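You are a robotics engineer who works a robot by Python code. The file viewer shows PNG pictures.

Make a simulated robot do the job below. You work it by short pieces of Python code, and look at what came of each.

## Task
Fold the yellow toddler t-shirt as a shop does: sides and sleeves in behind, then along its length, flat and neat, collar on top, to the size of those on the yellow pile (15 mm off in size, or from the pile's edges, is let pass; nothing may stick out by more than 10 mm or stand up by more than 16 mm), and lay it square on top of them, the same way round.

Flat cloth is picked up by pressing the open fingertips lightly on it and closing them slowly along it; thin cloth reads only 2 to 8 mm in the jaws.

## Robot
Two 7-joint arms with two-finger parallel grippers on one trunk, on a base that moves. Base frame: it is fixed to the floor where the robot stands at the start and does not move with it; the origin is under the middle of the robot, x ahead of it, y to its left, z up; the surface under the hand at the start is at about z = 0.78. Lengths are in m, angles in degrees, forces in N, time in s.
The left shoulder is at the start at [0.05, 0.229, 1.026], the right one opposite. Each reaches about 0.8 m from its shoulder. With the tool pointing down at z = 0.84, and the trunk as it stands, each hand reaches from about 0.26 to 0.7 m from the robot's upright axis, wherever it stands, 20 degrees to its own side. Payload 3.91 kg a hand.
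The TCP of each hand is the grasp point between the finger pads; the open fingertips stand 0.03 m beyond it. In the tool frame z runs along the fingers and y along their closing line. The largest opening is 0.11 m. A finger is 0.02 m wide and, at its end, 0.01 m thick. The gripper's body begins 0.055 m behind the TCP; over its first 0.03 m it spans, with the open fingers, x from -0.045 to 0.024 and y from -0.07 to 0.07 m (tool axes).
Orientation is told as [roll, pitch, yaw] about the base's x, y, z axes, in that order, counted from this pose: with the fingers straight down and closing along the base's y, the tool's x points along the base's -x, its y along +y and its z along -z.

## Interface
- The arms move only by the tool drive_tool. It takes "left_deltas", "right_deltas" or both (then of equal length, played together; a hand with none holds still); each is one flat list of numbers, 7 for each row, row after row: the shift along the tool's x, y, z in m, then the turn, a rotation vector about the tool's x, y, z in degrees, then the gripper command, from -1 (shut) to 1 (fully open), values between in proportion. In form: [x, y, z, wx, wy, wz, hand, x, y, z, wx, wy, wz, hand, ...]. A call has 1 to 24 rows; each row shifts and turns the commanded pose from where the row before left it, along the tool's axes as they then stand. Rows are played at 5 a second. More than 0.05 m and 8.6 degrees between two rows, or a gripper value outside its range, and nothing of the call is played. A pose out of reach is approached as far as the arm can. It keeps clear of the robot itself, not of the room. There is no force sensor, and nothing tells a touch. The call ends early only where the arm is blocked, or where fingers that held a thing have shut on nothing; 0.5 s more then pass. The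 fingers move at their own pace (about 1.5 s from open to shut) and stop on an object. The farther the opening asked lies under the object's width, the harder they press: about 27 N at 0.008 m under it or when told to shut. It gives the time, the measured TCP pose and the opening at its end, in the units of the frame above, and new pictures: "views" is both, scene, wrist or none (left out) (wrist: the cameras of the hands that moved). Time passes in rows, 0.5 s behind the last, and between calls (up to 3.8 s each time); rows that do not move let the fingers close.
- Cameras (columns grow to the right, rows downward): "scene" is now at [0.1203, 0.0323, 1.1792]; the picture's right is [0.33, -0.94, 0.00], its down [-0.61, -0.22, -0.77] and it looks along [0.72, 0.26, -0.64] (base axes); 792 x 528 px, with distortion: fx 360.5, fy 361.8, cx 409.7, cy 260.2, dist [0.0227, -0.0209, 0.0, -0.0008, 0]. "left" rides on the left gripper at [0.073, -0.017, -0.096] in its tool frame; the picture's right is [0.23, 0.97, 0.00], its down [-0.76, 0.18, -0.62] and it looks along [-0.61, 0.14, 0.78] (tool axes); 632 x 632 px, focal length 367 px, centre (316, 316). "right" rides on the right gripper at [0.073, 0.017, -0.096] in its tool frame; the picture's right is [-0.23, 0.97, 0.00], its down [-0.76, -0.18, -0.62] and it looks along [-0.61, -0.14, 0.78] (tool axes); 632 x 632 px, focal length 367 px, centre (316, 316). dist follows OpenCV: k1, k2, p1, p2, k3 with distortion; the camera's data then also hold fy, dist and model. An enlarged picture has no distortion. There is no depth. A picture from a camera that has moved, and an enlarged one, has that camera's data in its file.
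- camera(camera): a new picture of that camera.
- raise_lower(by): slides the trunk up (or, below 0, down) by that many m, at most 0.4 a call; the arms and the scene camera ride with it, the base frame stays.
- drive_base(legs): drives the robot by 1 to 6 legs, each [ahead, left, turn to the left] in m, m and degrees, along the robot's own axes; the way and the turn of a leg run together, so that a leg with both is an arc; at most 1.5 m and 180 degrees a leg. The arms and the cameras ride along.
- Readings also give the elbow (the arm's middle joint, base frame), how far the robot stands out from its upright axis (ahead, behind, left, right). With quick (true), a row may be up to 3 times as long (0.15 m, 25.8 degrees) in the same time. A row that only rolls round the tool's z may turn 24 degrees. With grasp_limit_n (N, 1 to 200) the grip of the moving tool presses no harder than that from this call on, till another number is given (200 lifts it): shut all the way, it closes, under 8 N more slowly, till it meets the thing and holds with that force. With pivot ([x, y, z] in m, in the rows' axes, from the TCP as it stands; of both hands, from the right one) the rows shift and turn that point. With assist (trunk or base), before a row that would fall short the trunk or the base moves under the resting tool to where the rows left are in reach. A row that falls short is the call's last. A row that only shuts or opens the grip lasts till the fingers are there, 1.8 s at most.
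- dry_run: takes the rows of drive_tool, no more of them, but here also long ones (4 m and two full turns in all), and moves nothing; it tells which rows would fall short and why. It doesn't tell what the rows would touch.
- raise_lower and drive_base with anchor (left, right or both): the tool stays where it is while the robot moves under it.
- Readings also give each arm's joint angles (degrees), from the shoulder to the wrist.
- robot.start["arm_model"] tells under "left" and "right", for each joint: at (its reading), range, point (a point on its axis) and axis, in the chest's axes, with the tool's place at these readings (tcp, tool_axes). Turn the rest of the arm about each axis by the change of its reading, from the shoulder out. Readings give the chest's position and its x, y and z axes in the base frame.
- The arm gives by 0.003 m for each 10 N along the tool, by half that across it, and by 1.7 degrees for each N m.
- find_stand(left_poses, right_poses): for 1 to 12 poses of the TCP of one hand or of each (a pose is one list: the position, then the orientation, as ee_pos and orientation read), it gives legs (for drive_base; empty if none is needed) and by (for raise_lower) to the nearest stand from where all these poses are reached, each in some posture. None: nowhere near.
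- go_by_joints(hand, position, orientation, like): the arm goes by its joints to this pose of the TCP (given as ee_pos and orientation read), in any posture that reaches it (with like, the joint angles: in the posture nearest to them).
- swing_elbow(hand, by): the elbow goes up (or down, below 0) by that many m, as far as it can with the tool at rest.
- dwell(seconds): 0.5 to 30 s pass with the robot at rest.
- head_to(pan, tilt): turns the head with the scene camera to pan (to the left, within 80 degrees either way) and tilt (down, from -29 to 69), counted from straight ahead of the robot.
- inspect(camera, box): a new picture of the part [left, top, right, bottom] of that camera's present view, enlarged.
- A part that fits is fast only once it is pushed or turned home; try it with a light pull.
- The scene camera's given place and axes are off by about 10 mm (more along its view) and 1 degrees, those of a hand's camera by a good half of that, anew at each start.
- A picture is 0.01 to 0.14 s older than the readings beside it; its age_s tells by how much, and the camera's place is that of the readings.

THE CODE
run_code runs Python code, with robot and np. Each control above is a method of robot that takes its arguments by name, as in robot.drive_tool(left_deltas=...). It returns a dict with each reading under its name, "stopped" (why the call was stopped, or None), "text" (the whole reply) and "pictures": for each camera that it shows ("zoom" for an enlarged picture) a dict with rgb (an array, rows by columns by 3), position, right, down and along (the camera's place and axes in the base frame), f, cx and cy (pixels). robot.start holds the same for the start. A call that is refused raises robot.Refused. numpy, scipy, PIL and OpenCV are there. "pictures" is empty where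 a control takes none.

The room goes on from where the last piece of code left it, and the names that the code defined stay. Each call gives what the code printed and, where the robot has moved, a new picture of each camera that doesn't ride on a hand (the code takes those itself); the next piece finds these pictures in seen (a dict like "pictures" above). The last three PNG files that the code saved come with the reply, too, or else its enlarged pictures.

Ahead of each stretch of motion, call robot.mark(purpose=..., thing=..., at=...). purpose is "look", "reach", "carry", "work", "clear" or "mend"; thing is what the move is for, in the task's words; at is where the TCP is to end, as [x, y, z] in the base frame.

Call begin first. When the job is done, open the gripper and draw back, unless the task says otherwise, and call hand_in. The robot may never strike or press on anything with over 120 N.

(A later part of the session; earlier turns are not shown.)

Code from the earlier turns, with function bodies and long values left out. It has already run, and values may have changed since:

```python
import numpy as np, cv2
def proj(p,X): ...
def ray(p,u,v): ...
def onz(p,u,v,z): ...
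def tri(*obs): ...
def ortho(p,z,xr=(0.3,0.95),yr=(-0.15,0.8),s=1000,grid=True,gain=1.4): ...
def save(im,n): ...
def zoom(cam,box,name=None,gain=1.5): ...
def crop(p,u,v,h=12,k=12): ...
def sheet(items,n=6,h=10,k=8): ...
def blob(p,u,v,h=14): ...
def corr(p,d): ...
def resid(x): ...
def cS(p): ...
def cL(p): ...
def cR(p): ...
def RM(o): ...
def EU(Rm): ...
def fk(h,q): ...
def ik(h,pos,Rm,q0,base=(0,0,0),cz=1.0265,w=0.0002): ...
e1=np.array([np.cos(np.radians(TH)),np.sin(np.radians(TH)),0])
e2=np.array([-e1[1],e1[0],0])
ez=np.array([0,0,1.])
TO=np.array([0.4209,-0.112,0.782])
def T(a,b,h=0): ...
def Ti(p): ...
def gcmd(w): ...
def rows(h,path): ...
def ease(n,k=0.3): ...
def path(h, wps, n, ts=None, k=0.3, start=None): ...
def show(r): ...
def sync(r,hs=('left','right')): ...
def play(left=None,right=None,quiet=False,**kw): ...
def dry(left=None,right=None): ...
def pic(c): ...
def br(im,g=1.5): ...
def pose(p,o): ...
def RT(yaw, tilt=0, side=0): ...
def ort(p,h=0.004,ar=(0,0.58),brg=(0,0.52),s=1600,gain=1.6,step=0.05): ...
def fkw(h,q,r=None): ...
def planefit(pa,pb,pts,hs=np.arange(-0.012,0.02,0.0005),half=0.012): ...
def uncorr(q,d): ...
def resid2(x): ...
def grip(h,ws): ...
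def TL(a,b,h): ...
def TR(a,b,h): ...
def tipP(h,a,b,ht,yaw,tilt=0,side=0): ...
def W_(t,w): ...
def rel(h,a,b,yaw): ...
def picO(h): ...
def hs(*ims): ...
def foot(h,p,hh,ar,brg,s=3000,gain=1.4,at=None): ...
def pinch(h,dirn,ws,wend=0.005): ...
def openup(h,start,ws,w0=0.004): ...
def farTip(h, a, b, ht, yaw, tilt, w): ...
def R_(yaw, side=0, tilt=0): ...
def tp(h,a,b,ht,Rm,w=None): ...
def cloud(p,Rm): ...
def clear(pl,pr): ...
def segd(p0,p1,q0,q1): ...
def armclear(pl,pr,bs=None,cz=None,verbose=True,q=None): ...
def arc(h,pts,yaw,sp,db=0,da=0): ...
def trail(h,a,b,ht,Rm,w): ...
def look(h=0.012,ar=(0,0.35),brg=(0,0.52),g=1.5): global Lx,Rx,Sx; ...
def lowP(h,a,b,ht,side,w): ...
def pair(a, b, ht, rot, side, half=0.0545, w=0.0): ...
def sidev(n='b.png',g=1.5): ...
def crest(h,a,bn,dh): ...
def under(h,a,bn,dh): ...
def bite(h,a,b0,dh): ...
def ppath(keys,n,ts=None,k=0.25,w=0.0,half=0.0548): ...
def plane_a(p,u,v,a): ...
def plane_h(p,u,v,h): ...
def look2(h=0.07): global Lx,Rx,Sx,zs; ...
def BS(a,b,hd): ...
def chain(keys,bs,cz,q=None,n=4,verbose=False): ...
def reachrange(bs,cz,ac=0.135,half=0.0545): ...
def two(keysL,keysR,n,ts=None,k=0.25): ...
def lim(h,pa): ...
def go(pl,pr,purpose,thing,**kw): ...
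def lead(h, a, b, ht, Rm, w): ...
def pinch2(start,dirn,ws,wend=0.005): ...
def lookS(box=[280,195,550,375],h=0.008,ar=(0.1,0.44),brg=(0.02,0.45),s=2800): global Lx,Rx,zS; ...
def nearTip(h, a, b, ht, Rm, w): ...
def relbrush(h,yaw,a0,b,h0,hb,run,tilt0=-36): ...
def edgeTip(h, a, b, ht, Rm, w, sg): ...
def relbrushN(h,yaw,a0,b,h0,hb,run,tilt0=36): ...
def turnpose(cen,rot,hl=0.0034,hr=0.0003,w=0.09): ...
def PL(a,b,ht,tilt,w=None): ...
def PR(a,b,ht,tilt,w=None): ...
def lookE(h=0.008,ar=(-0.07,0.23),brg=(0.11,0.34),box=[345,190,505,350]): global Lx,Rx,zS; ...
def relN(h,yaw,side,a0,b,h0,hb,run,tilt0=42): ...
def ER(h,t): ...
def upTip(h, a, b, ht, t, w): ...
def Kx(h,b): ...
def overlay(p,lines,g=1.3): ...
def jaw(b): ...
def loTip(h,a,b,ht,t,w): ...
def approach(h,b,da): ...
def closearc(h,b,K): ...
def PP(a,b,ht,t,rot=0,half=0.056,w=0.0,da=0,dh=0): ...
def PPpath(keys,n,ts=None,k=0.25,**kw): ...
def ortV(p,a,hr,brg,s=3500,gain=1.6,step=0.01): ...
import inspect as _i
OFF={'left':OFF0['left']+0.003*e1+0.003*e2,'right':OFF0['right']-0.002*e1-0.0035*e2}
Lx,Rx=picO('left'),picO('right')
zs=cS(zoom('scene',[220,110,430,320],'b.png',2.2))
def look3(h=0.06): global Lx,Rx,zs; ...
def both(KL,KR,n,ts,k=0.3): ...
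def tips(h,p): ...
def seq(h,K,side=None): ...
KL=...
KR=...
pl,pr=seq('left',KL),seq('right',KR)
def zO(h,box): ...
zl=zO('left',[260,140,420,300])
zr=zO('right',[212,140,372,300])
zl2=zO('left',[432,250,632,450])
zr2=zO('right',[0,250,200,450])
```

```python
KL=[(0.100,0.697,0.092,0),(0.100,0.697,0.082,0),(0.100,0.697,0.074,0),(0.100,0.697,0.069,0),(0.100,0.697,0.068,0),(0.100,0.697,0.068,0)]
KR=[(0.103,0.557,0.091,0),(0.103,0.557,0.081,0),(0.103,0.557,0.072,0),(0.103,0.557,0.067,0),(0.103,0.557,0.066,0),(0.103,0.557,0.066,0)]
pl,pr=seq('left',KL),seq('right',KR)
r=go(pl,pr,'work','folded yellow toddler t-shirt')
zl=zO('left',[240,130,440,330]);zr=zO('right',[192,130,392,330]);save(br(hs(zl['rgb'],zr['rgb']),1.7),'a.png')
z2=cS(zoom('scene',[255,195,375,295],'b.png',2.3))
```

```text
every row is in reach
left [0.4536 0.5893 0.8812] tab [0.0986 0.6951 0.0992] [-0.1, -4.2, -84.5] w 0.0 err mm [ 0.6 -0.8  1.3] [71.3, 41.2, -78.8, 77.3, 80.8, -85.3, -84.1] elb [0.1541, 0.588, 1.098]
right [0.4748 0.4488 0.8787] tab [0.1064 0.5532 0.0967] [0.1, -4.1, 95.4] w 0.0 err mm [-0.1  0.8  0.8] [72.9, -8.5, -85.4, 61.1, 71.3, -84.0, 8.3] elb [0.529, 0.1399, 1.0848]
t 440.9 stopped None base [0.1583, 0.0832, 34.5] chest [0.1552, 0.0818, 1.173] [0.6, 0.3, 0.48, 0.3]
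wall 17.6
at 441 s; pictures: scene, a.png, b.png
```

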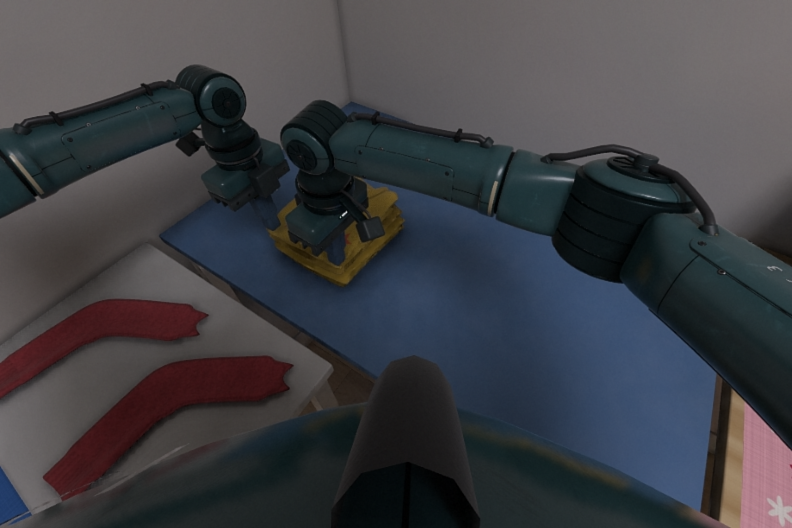

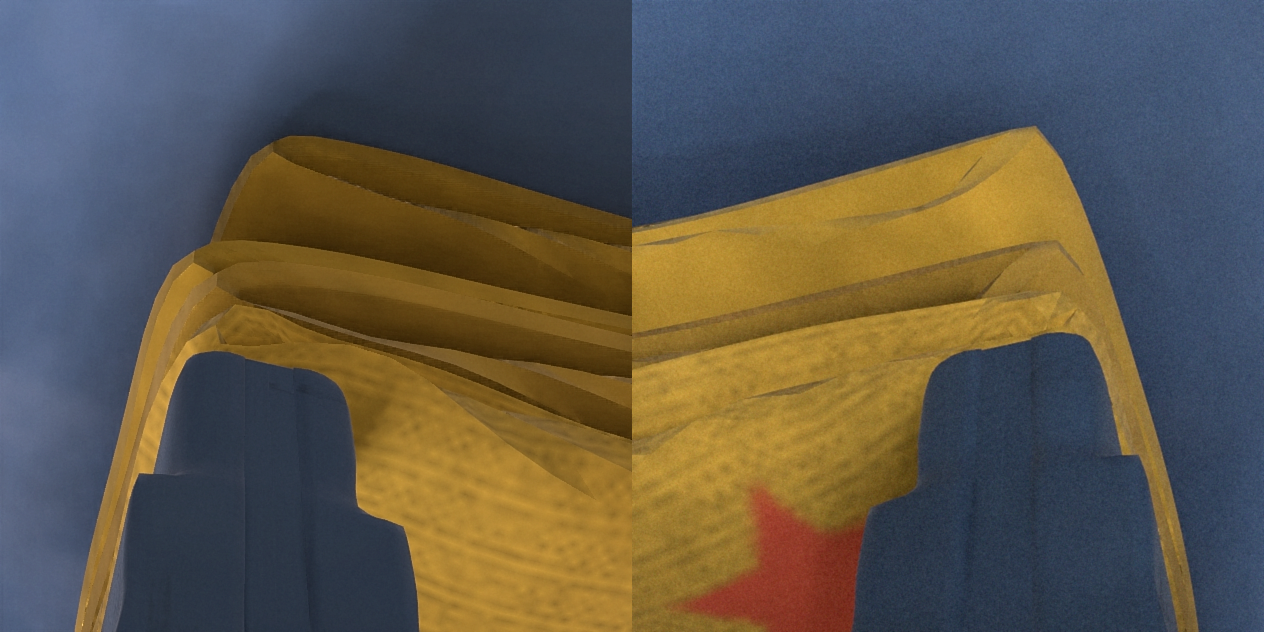

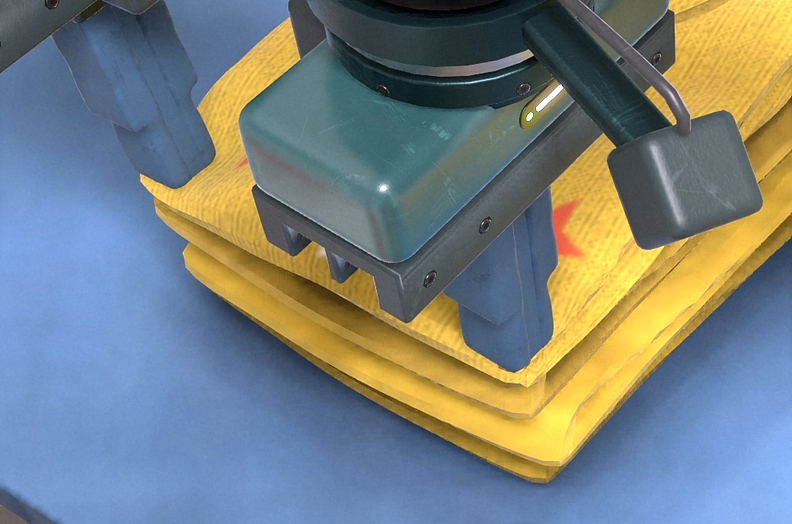

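```python
def hop(p0,p1,hp,top=0.094,s0=4,s1=4,hold=2):
    (a0,b0),(a1,b1)=p0,p1
    out=[(0,hp+0.009),(0.1,top-0.005),(0.5,top),(0.9,top-0.003),(1,0.082),(1,hp+0.004),(1,hp)]+[(1,hp)]*hold
    return [(a0+(a1-a0)*u,b0+(b1-b0)*u,h,0,s0+(s1-s0)*u) for u,h in out]
KL=hop((0.100,0.697),(0.098,0.674),0.0685,s1=8)+hop((0.098,0.674),(0.098,0.650),0.0675,s0=8,s1=3)
KR=hop((0.103,0.557),(0.100,0.581),0.0662,top=0.093,s1=8)
pl,pr=seq('left',KL),seq('right',KR)
Rp=RT(90,0,26)
pr+=path('right',[tp('right',0.101,0.578,0.095,RT(90,0,9),0.0),tp('right',0.125,0.53,0.115,RT(90,0,16),0.04),tp('right',0.175,0.485,0.125,Rp,0.10)],9,ts=[0.25,0.6,1],start=pr[-1],k=0.25)
print(clear(pl,pr))
o,_=armclear(pl[::3],pr[::3])
dry(pl,pr);0
```

```text
[0.062 0.059 0.045 0.031 0.028 0.028 0.028 0.028 0.028 0.028 0.027 0.019 0.034 0.058 0.086 0.109 0.124 0.128]
[0.098 0.696 0.107] [ 72.  41. -78.  78.  81. -86. -84.] [ 74.  -8. -85.  62.  72. -85.   9.] [0.17 0.17 0.   0.  ]
[0.096 0.677 0.121] [ 72.  42. -76.  80.  84. -88. -82.] [ 75. -10. -84.  60.  71. -83.   8.] [0.154 0.154 0.    0.   ]
[0.096 0.675 0.098] [ 70.  41. -77.  79.  83. -85. -83.] [ 72. -10. -85.  58.  70. -80.   8.] [0.153 0.152 0.    0.   ]
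[0.096 0.675 0.106] [ 70.  41. -76.  79.  83. -87. -83.] [ 73. -10. -85.  59.  70. -80.   8.] [0.154 0.152 0.    0.   ]
[0.096 0.651 0.121] [ 72.  41. -78.  86.  80. -89. -75.] [ 74.  -1. -82.  73.  70. -81.  12.] [0.149 0.156 0.    0.   ]
[0.096 0.648 0.097] [ 70.  40. -79.  86.  78. -86. -75.] [ 71.  18. -78.  92.  68. -74.  11.] [0.222 0.258 0.    0.   ]
every row is in reach
at 441 s; pictures: scene
```

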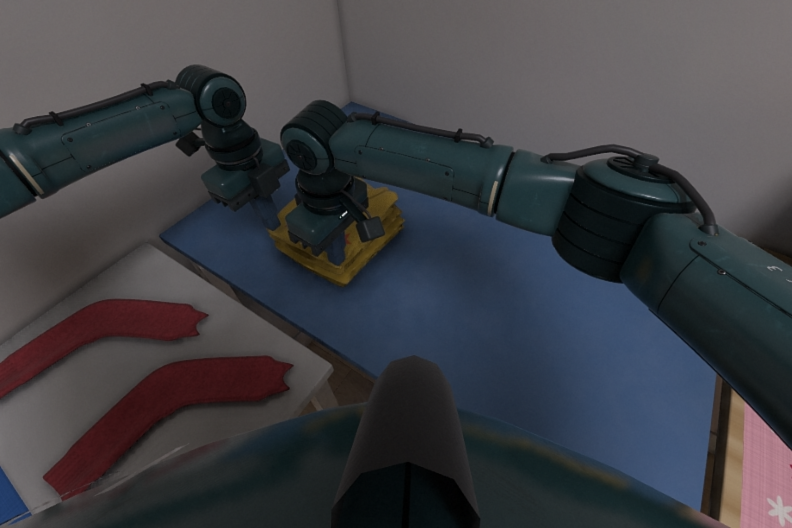

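```python
pr=seq('right',KR)
pr+=path('right',[tp('right',0.101,0.577,0.096,RT(90,0,9),0.0),tp('right',0.14,0.52,0.118,RT(90,0,16),0.04),tp('right',0.225,0.478,0.125,Rp,0.10)],9,ts=[0.22,0.58,1],start=pr[-1],k=0.25)
print(clear(pl,pr))
r=go(pl,pr,'work','folded yellow toddler t-shirt')
look3(0.076)
```

```text
[0.062 0.059 0.045 0.031 0.028 0.028 0.028 0.028 0.028 0.028 0.027 0.025 0.043 0.073 0.098 0.12  0.131 0.136]
every row is in reach
left [0.4567 0.5426 0.8812] tab [0.0972 0.6483 0.0992] [0.0, -3.1, -84.4] w 0.0 err mm [ 1.3 -0.   1.7] [71.4, 40.3, -80.8, 85.4, 79.3, -85.1, -74.6] elb [0.1581, 0.5861, 1.097]
right [0.605  0.3698 0.9339] tab [0.2286 0.4623 0.1519] [0.0, -25.9, 95.4] w 0.0994 err mm [ 0.2 -0.  -0.1] [71.3, 24.3, -76.0, 87.0, 73.2, -69.1, -1.2] elb [0.6169, -0.0121, 1.085]
t 445.0 stopped None base [0.1583, 0.0832, 34.5] chest [0.1553, 0.0816, 1.1736] [0.59, 0.3, 0.48, 0.4]
wall 71.2
at 446 s; pictures: scene, a.png, b.png, c.png
```

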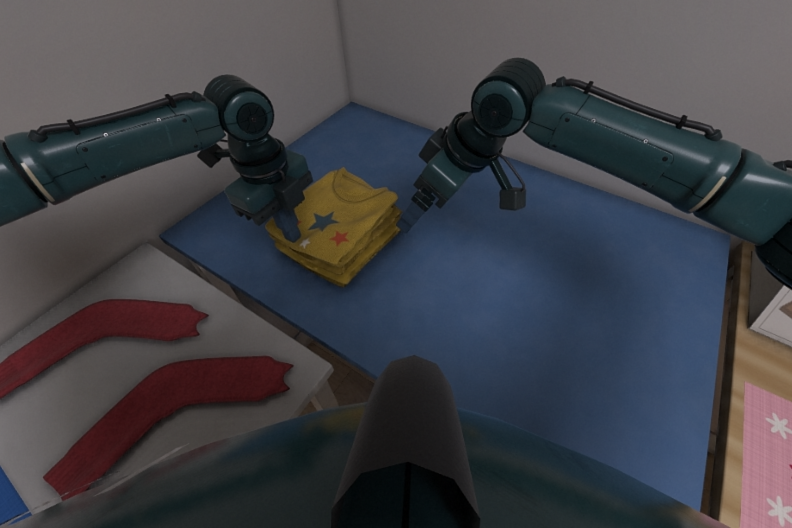

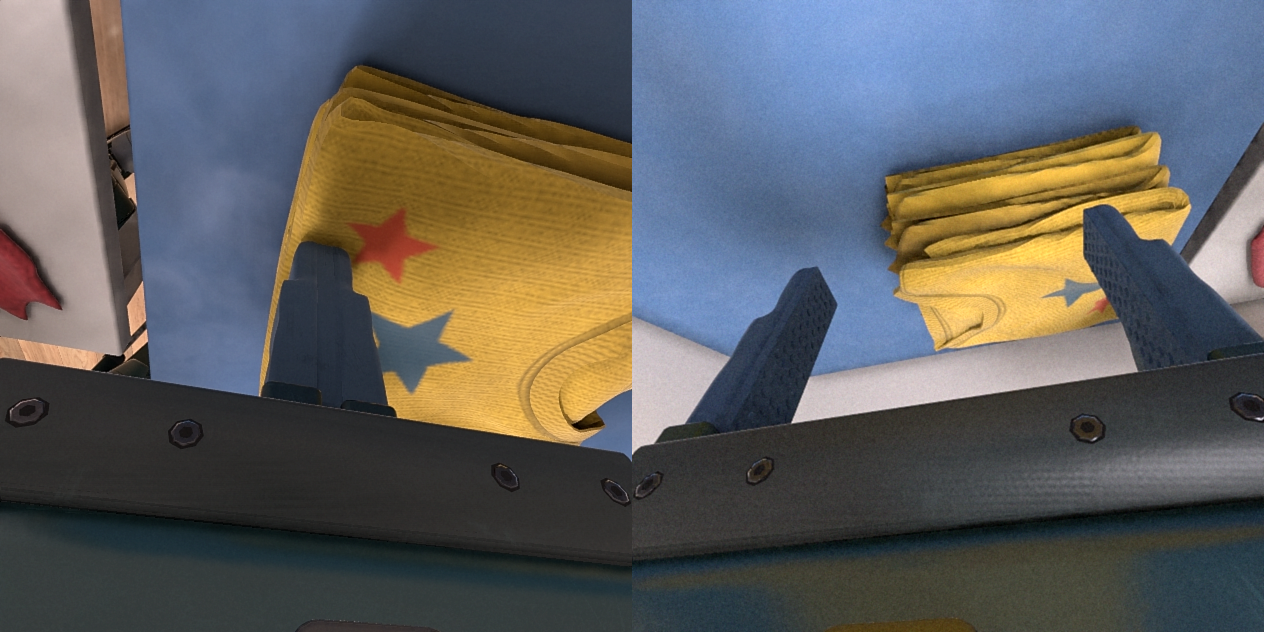

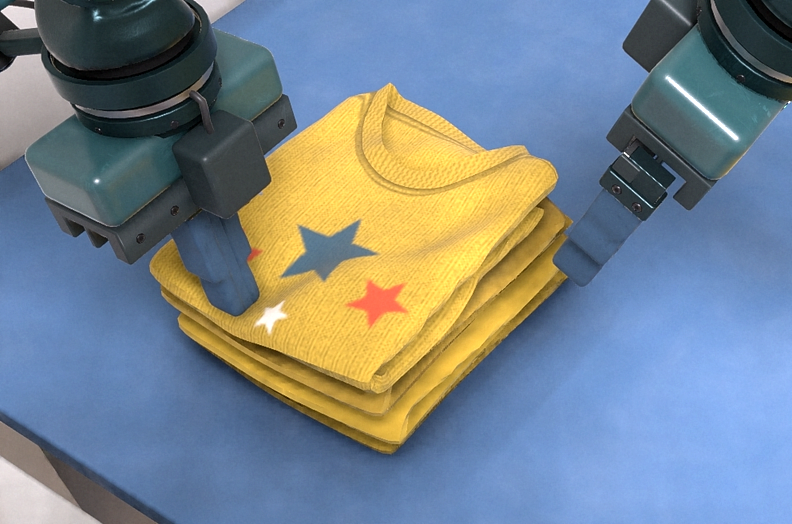

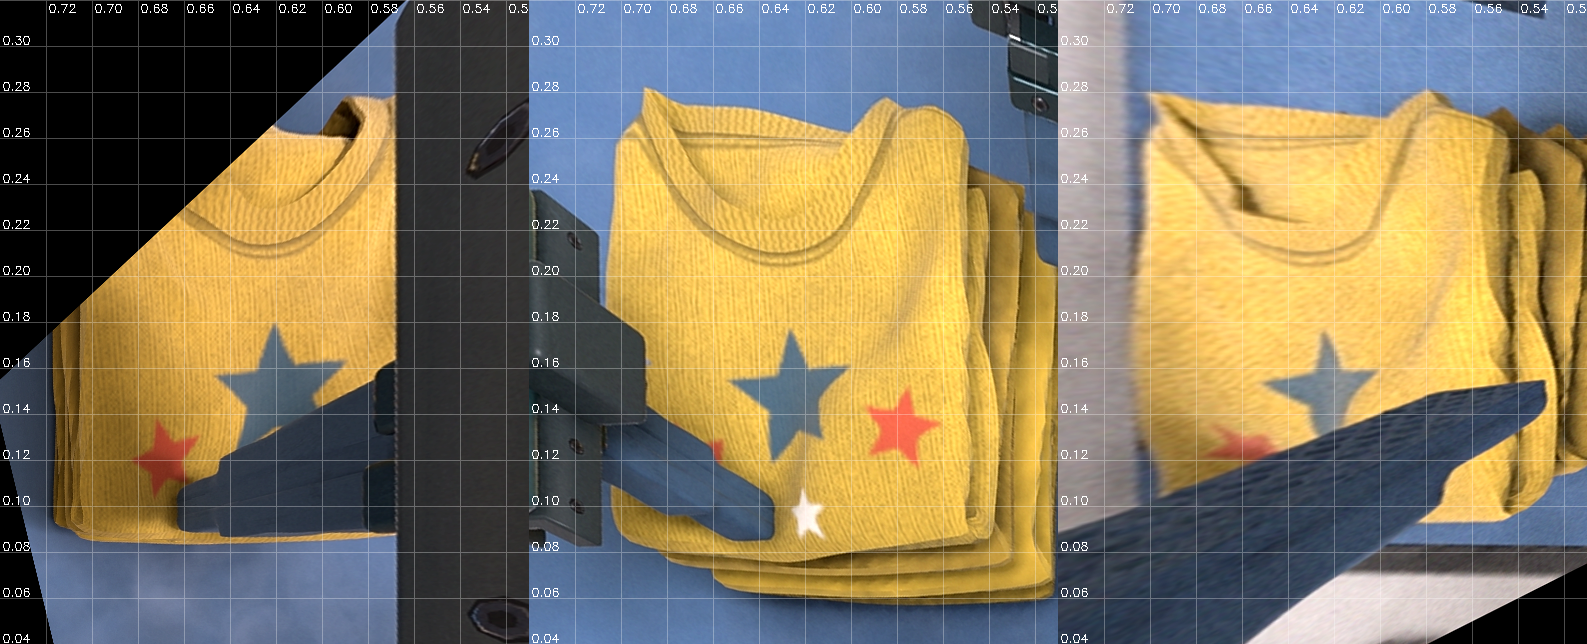

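```python
KL=hop((0.098,0.650),(0.098,0.627),0.068,top=0.092,s0=3,s1=2,hold=2)+hop((0.098,0.627),(0.099,0.604),0.068,top=0.092,s0=2,s1=2,hold=2)
pl=seq('left',KL)
pl+=path('left',[tp('left',0.100,0.606,0.095,RT(-90,0,-2),0.0),tp('left',0.125,0.65,0.125,RT(-90,0,-4),0.0)],6,ts=[0.4,1],start=pl[-1],k=0.25)
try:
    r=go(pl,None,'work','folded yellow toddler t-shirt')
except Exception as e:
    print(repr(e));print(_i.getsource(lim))
```

```text
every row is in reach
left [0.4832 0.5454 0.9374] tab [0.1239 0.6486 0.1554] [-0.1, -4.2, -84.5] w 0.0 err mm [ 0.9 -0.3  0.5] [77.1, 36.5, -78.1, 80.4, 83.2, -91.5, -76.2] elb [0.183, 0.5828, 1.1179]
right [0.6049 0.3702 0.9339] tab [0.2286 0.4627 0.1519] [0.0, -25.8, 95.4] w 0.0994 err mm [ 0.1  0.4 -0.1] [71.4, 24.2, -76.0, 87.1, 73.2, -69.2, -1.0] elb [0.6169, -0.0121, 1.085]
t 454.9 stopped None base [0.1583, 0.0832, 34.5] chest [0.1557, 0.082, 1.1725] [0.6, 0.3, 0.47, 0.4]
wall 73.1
at 455 s; pictures: scene
```

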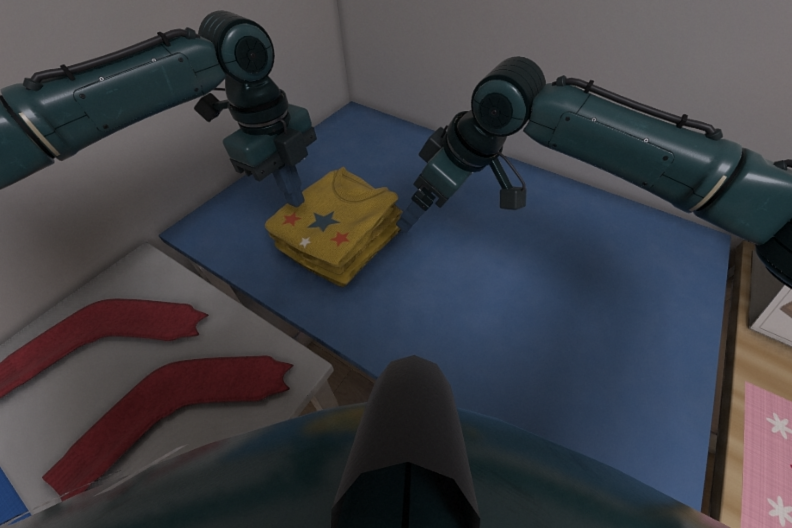

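```python
look3(0.078)
z2=cS(zoom('scene',[255,158,415,294],'b.png',2.2))
zr=zO('right',[235,95,575,435]);zl=zO('left',[200,60,620,480]);save(br(hs(zl['rgb'],zr['rgb']),1.3),'a.png')
k=dict(ar=(0.04,0.32),brg=(0.51,0.74),s=2300,step=0.02)
save(hs(ort(zl,0.078,gain=1.7,**k),ort(z2,0.078,gain=2.1,**k),ort(zr,0.078,gain=1.3,**k)),'c.png')
```

```text
at 455 s; pictures: b.png, a.png, c.png
```

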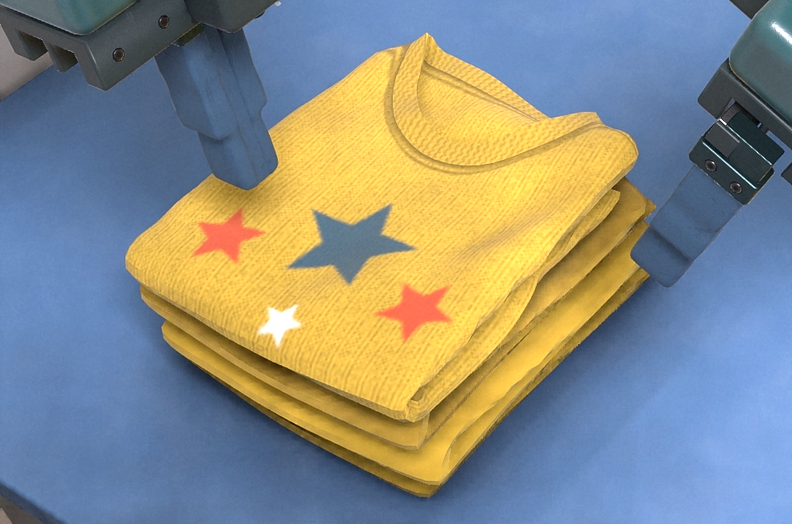

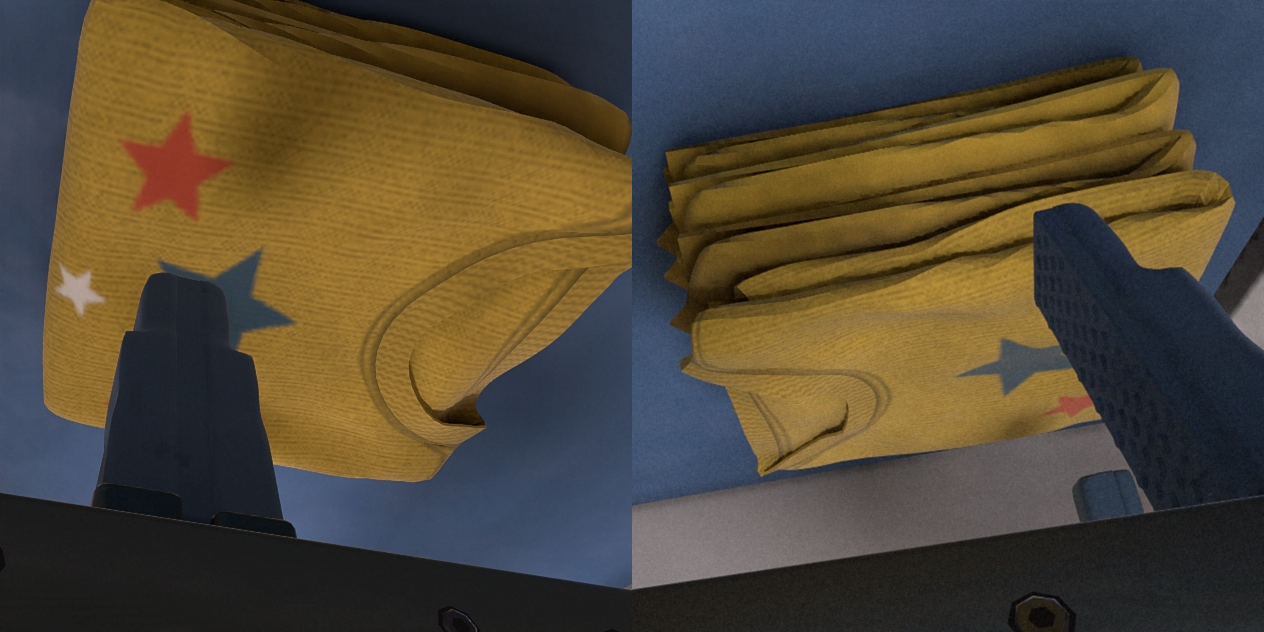

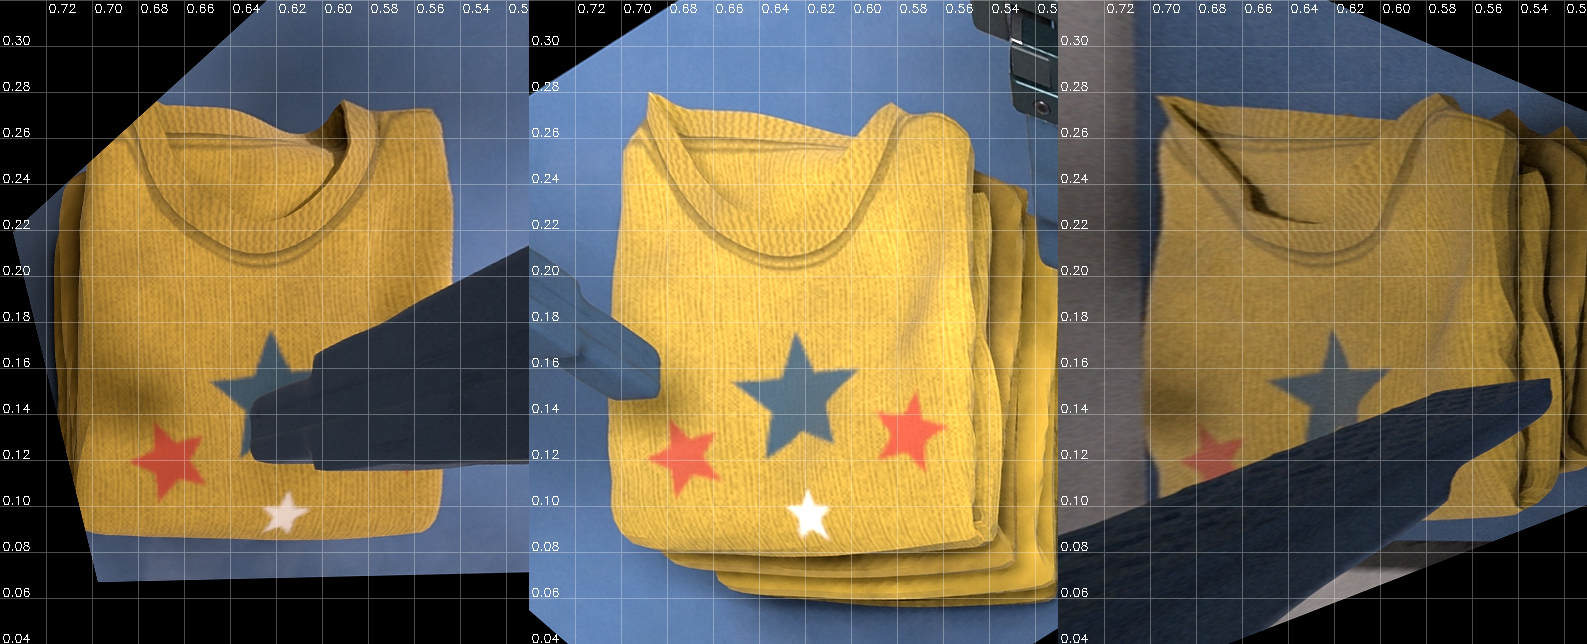

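```python
F=(('Ltip',((z2,428,33),(zr,130,474))),('Rtip',((z2,594,113),(zl,486,427),(zr,49,370))),('Rsh',((z2,637,155),(zr,66,312))),('star top',((z2,391,204),(zl,297,322),(zr,323,376))),('star L',((z2,313,209),(zl,262,248),(zr,372,397))),('star R',((z2,418,248),(zr,369,337))),('redL',((z2,228,235),(zl,172,167),(zr,441,405))),('redL top',((z2,242,208),(zl,190,111))),('white',((z2,280,324),(zl,79,288))),('Rhem',((z2,621,192),(zr,103,288))),('Rnose',((z2,409,402),(zr,601,202))),('pile Rsh',((z2,646,213),(zr,62,258))))
for nm,o in F:
    X,e=tri(*o);print(nm,Ti(X),e)
# plane sweep between left hand camera and scene camera / right hand camera
def raw(p,h,ar=(0.07,0.30),brg=(0.53,0.72),s=2000):
    As=np.arange(ar[1],ar[0],-1/s);Bs=np.arange(brg[1],brg[0],-1/s);Bm,Am=np.meshgrid(Bs,As)
    uv=proj(p,TO+Am[...,None]*e1+Bm[...,None]*e2+h*ez).astype(np.float32)
    return cv2.remap(p['rgb'],uv[...,0],uv[...,1],cv2.INTER_CUBIC)
ims=[]
for h in (0.074,0.080,0.086):
    A=raw(zl,h,s=2400)[...,1].astype(float);B=raw(zr,h,s=2400)[...,1].astype(float)
    n_=lambda X:np.clip(128+ (X-cv2.GaussianBlur(X,(0,0),12))/(cv2.GaussianBlur(X,(0,0),12)+8)*500,0,255)
    ims.append(np.dstack([n_(A),n_(B),n_(B)]).astype(np.uint8))
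save(hs(*ims),'a.png')
```

```text
Ltip [0.2746 0.6817 0.0832] [0.0003 0.0003]
Rtip [0.2825 0.5865 0.0714] [0.0016 0.0009 0.0011]
Rsh [0.2657 0.5525 0.0711] [0.0014 0.0014]
star top [0.1762 0.6236 0.0775] [0.0012 0.001  0.0008]
star L [0.1539 0.6496 0.0789] [0.001  0.0007 0.0009]
star R [0.1599 0.5964 0.0779] [0.0005 0.0005]
redL [0.1204 0.6688 0.0802] [0.0007 0.0018 0.0017]
redL top [0.1282 0.6798 0.0788] [0.0089 0.0089]
white [0.0961 0.6176 0.0775] [0.0005 0.0005]
Rhem [0.2507 0.5519 0.0626] [0.0007 0.0007]
Rnose [0.0935 0.5479 0.0739] [0.0008 0.0008]
pile Rsh [0.262  0.546  0.0472] [0.0038 0.0038]
at 455 s; pictures: a.png
```

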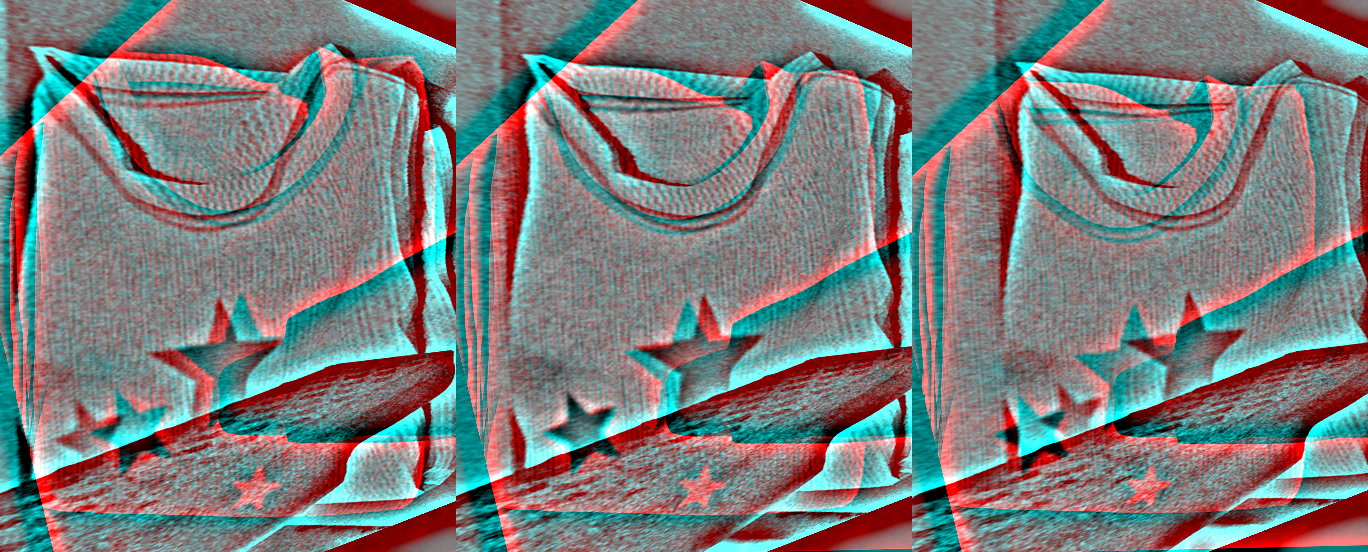

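```python
pl=path('left',[tp('left',0.11,0.655,0.175,RT(-88,2,-4),0.05),tp('left',0.045,0.645,0.225,RT(-82,6,-4),0.11)],10,ts=[0.45,1],k=0.4)
pr=path('right',[tp('right',0.20,0.44,0.17,RT(94,0,19),0.105),tp('right',0.14,0.385,0.215,RT(102,2,10),0.11)],10,ts=[0.45,1],k=0.4)
o,_=armclear(pl[::3],pr[::3])
r=go(pl,pr,'clear','folded yellow toddler t-shirt')
look3(0.076)
z2=cS(zoom('scene',[255,158,415,294],'b.png',2.2))
```

```text
[0.123 0.649 0.157] [ 77.  37. -78.  81.  83. -92. -76.] [ 72.  25. -76.  88.  73. -70.  -1.] [0.285 0.301 0.    0.   ]
[0.113 0.653 0.193] [ 80.  40. -76.  85.  85. -94. -74.] [ 76.  27. -76.  94.  76. -78.   1.] [0.302 0.312 0.    0.   ]
[0.069 0.65  0.239] [ 82.  49. -73.  98.  89. -96. -65.] [ 82.  29. -76. 105.  81. -89.   5.] [0.325 0.327 0.    0.   ]
[0.04  0.644 0.255] [ 83.  54. -71. 106.  91. -97. -60.] [ 84.  29. -76. 111.  84. -94.   7.] [0.332 0.331 0.    0.   ]
every row is in reach
left [0.401  0.5326 1.0368] tab [0.0409 0.6436 0.2548] [5.4, -4.6, -77.1] w 0.1078 err mm [ 1.  -0.3  0. ] [83.1, 53.8, -71.4, 105.7, 90.9, -96.7, -59.9] elb [0.0949, 0.6082, 1.1548]
right [0.5279 0.2773 1.0266] tab [0.1432 0.3775 0.2446] [-4.4, -9.4, 107.9] w 0.1085 err mm [0.7 0.2 0.1] [84.4, 28.9, -76.0, 110.7, 83.8, -93.5, 7.3] elb [0.6321, -0.0299, 1.1503]
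t 457.4 stopped None base [0.1583, 0.0832, 34.5] chest [0.1557, 0.0821, 1.1724] [0.53, 0.3, 0.54, 0.42]
wall 1.9
at 457 s; pictures: scene, a.png, c.png, b.png
```

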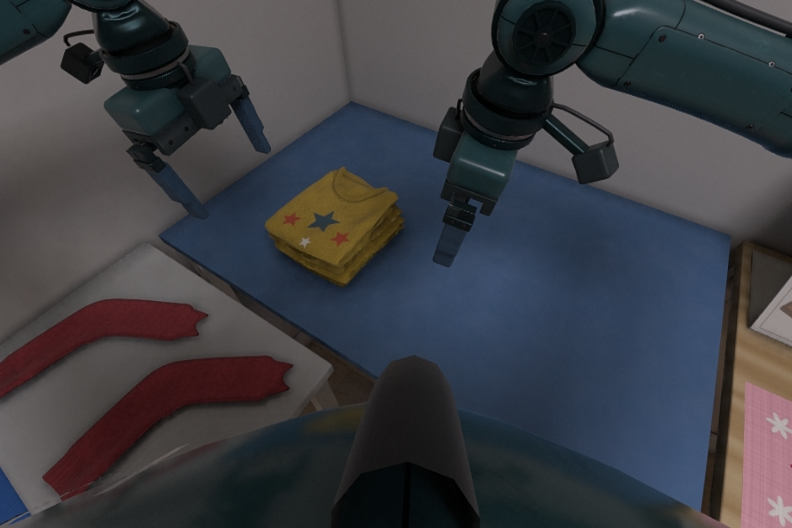

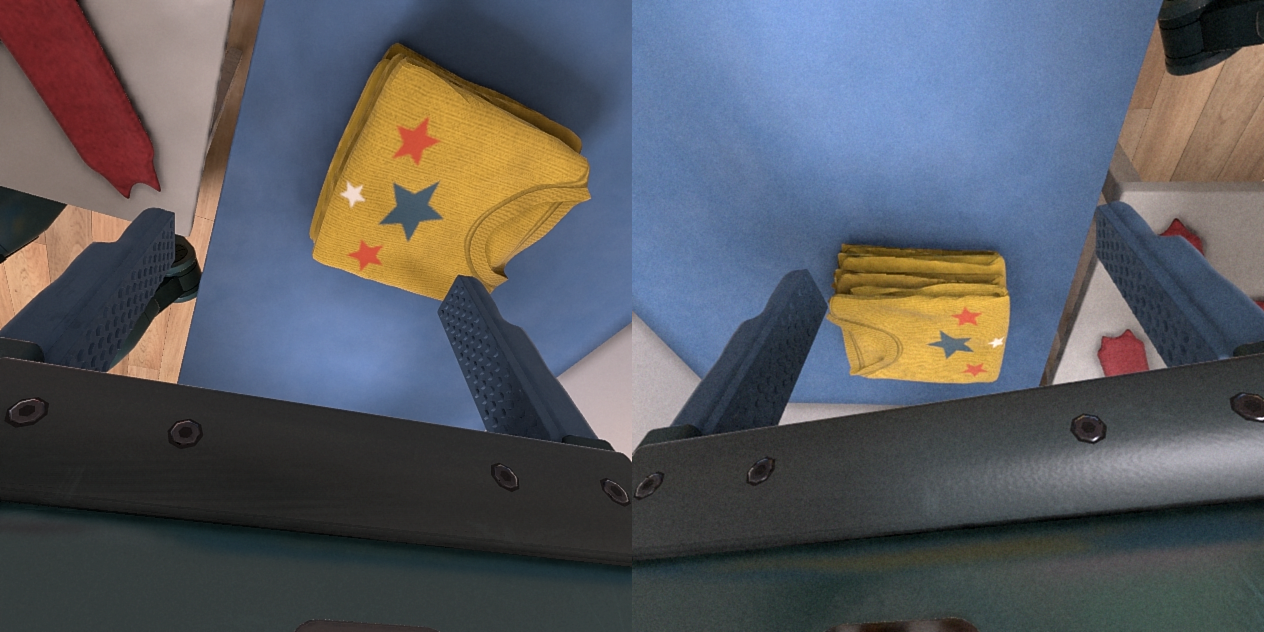

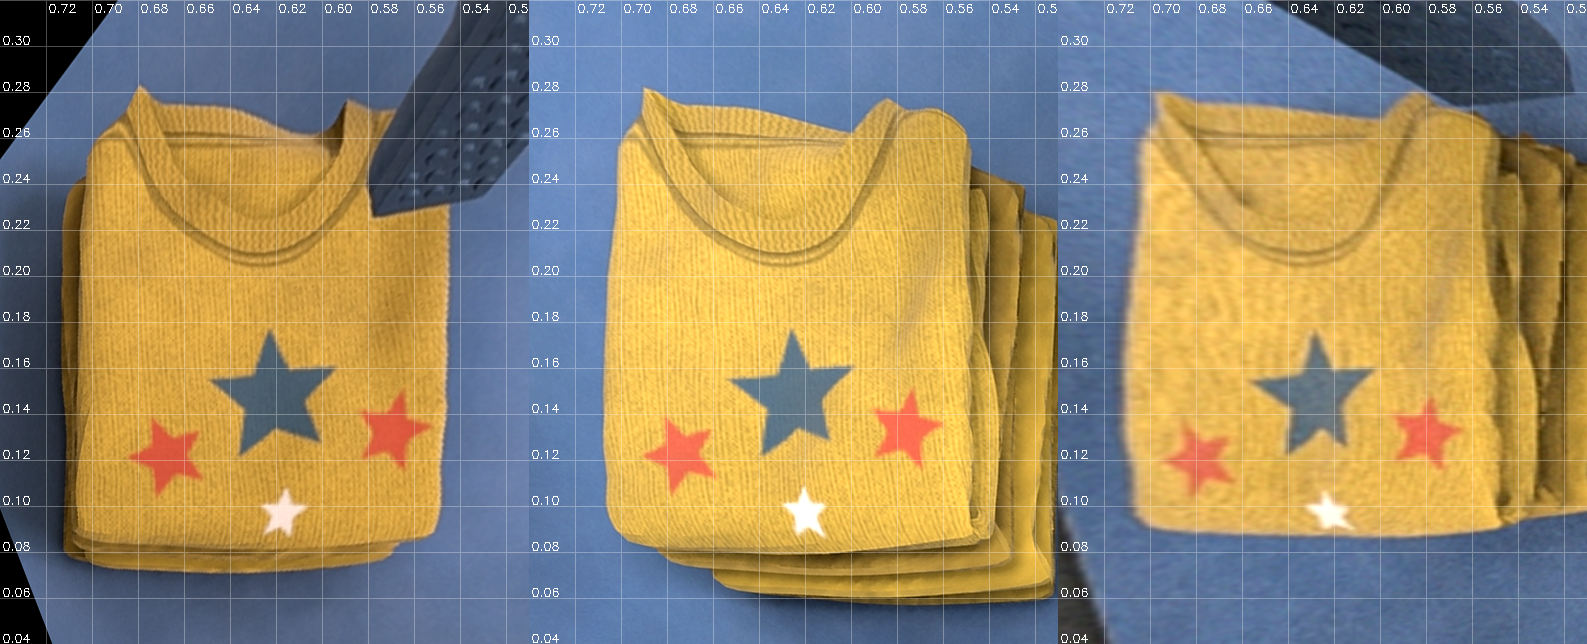

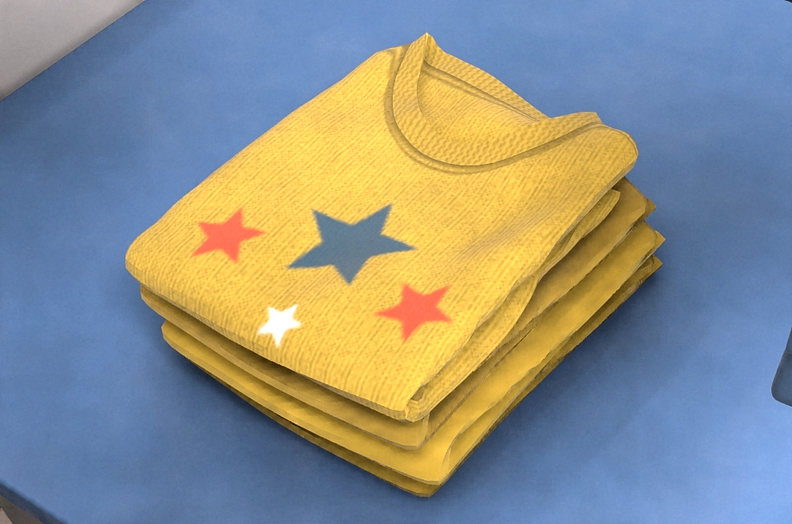

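Request:
hand_in()

```text
Handed in.
```

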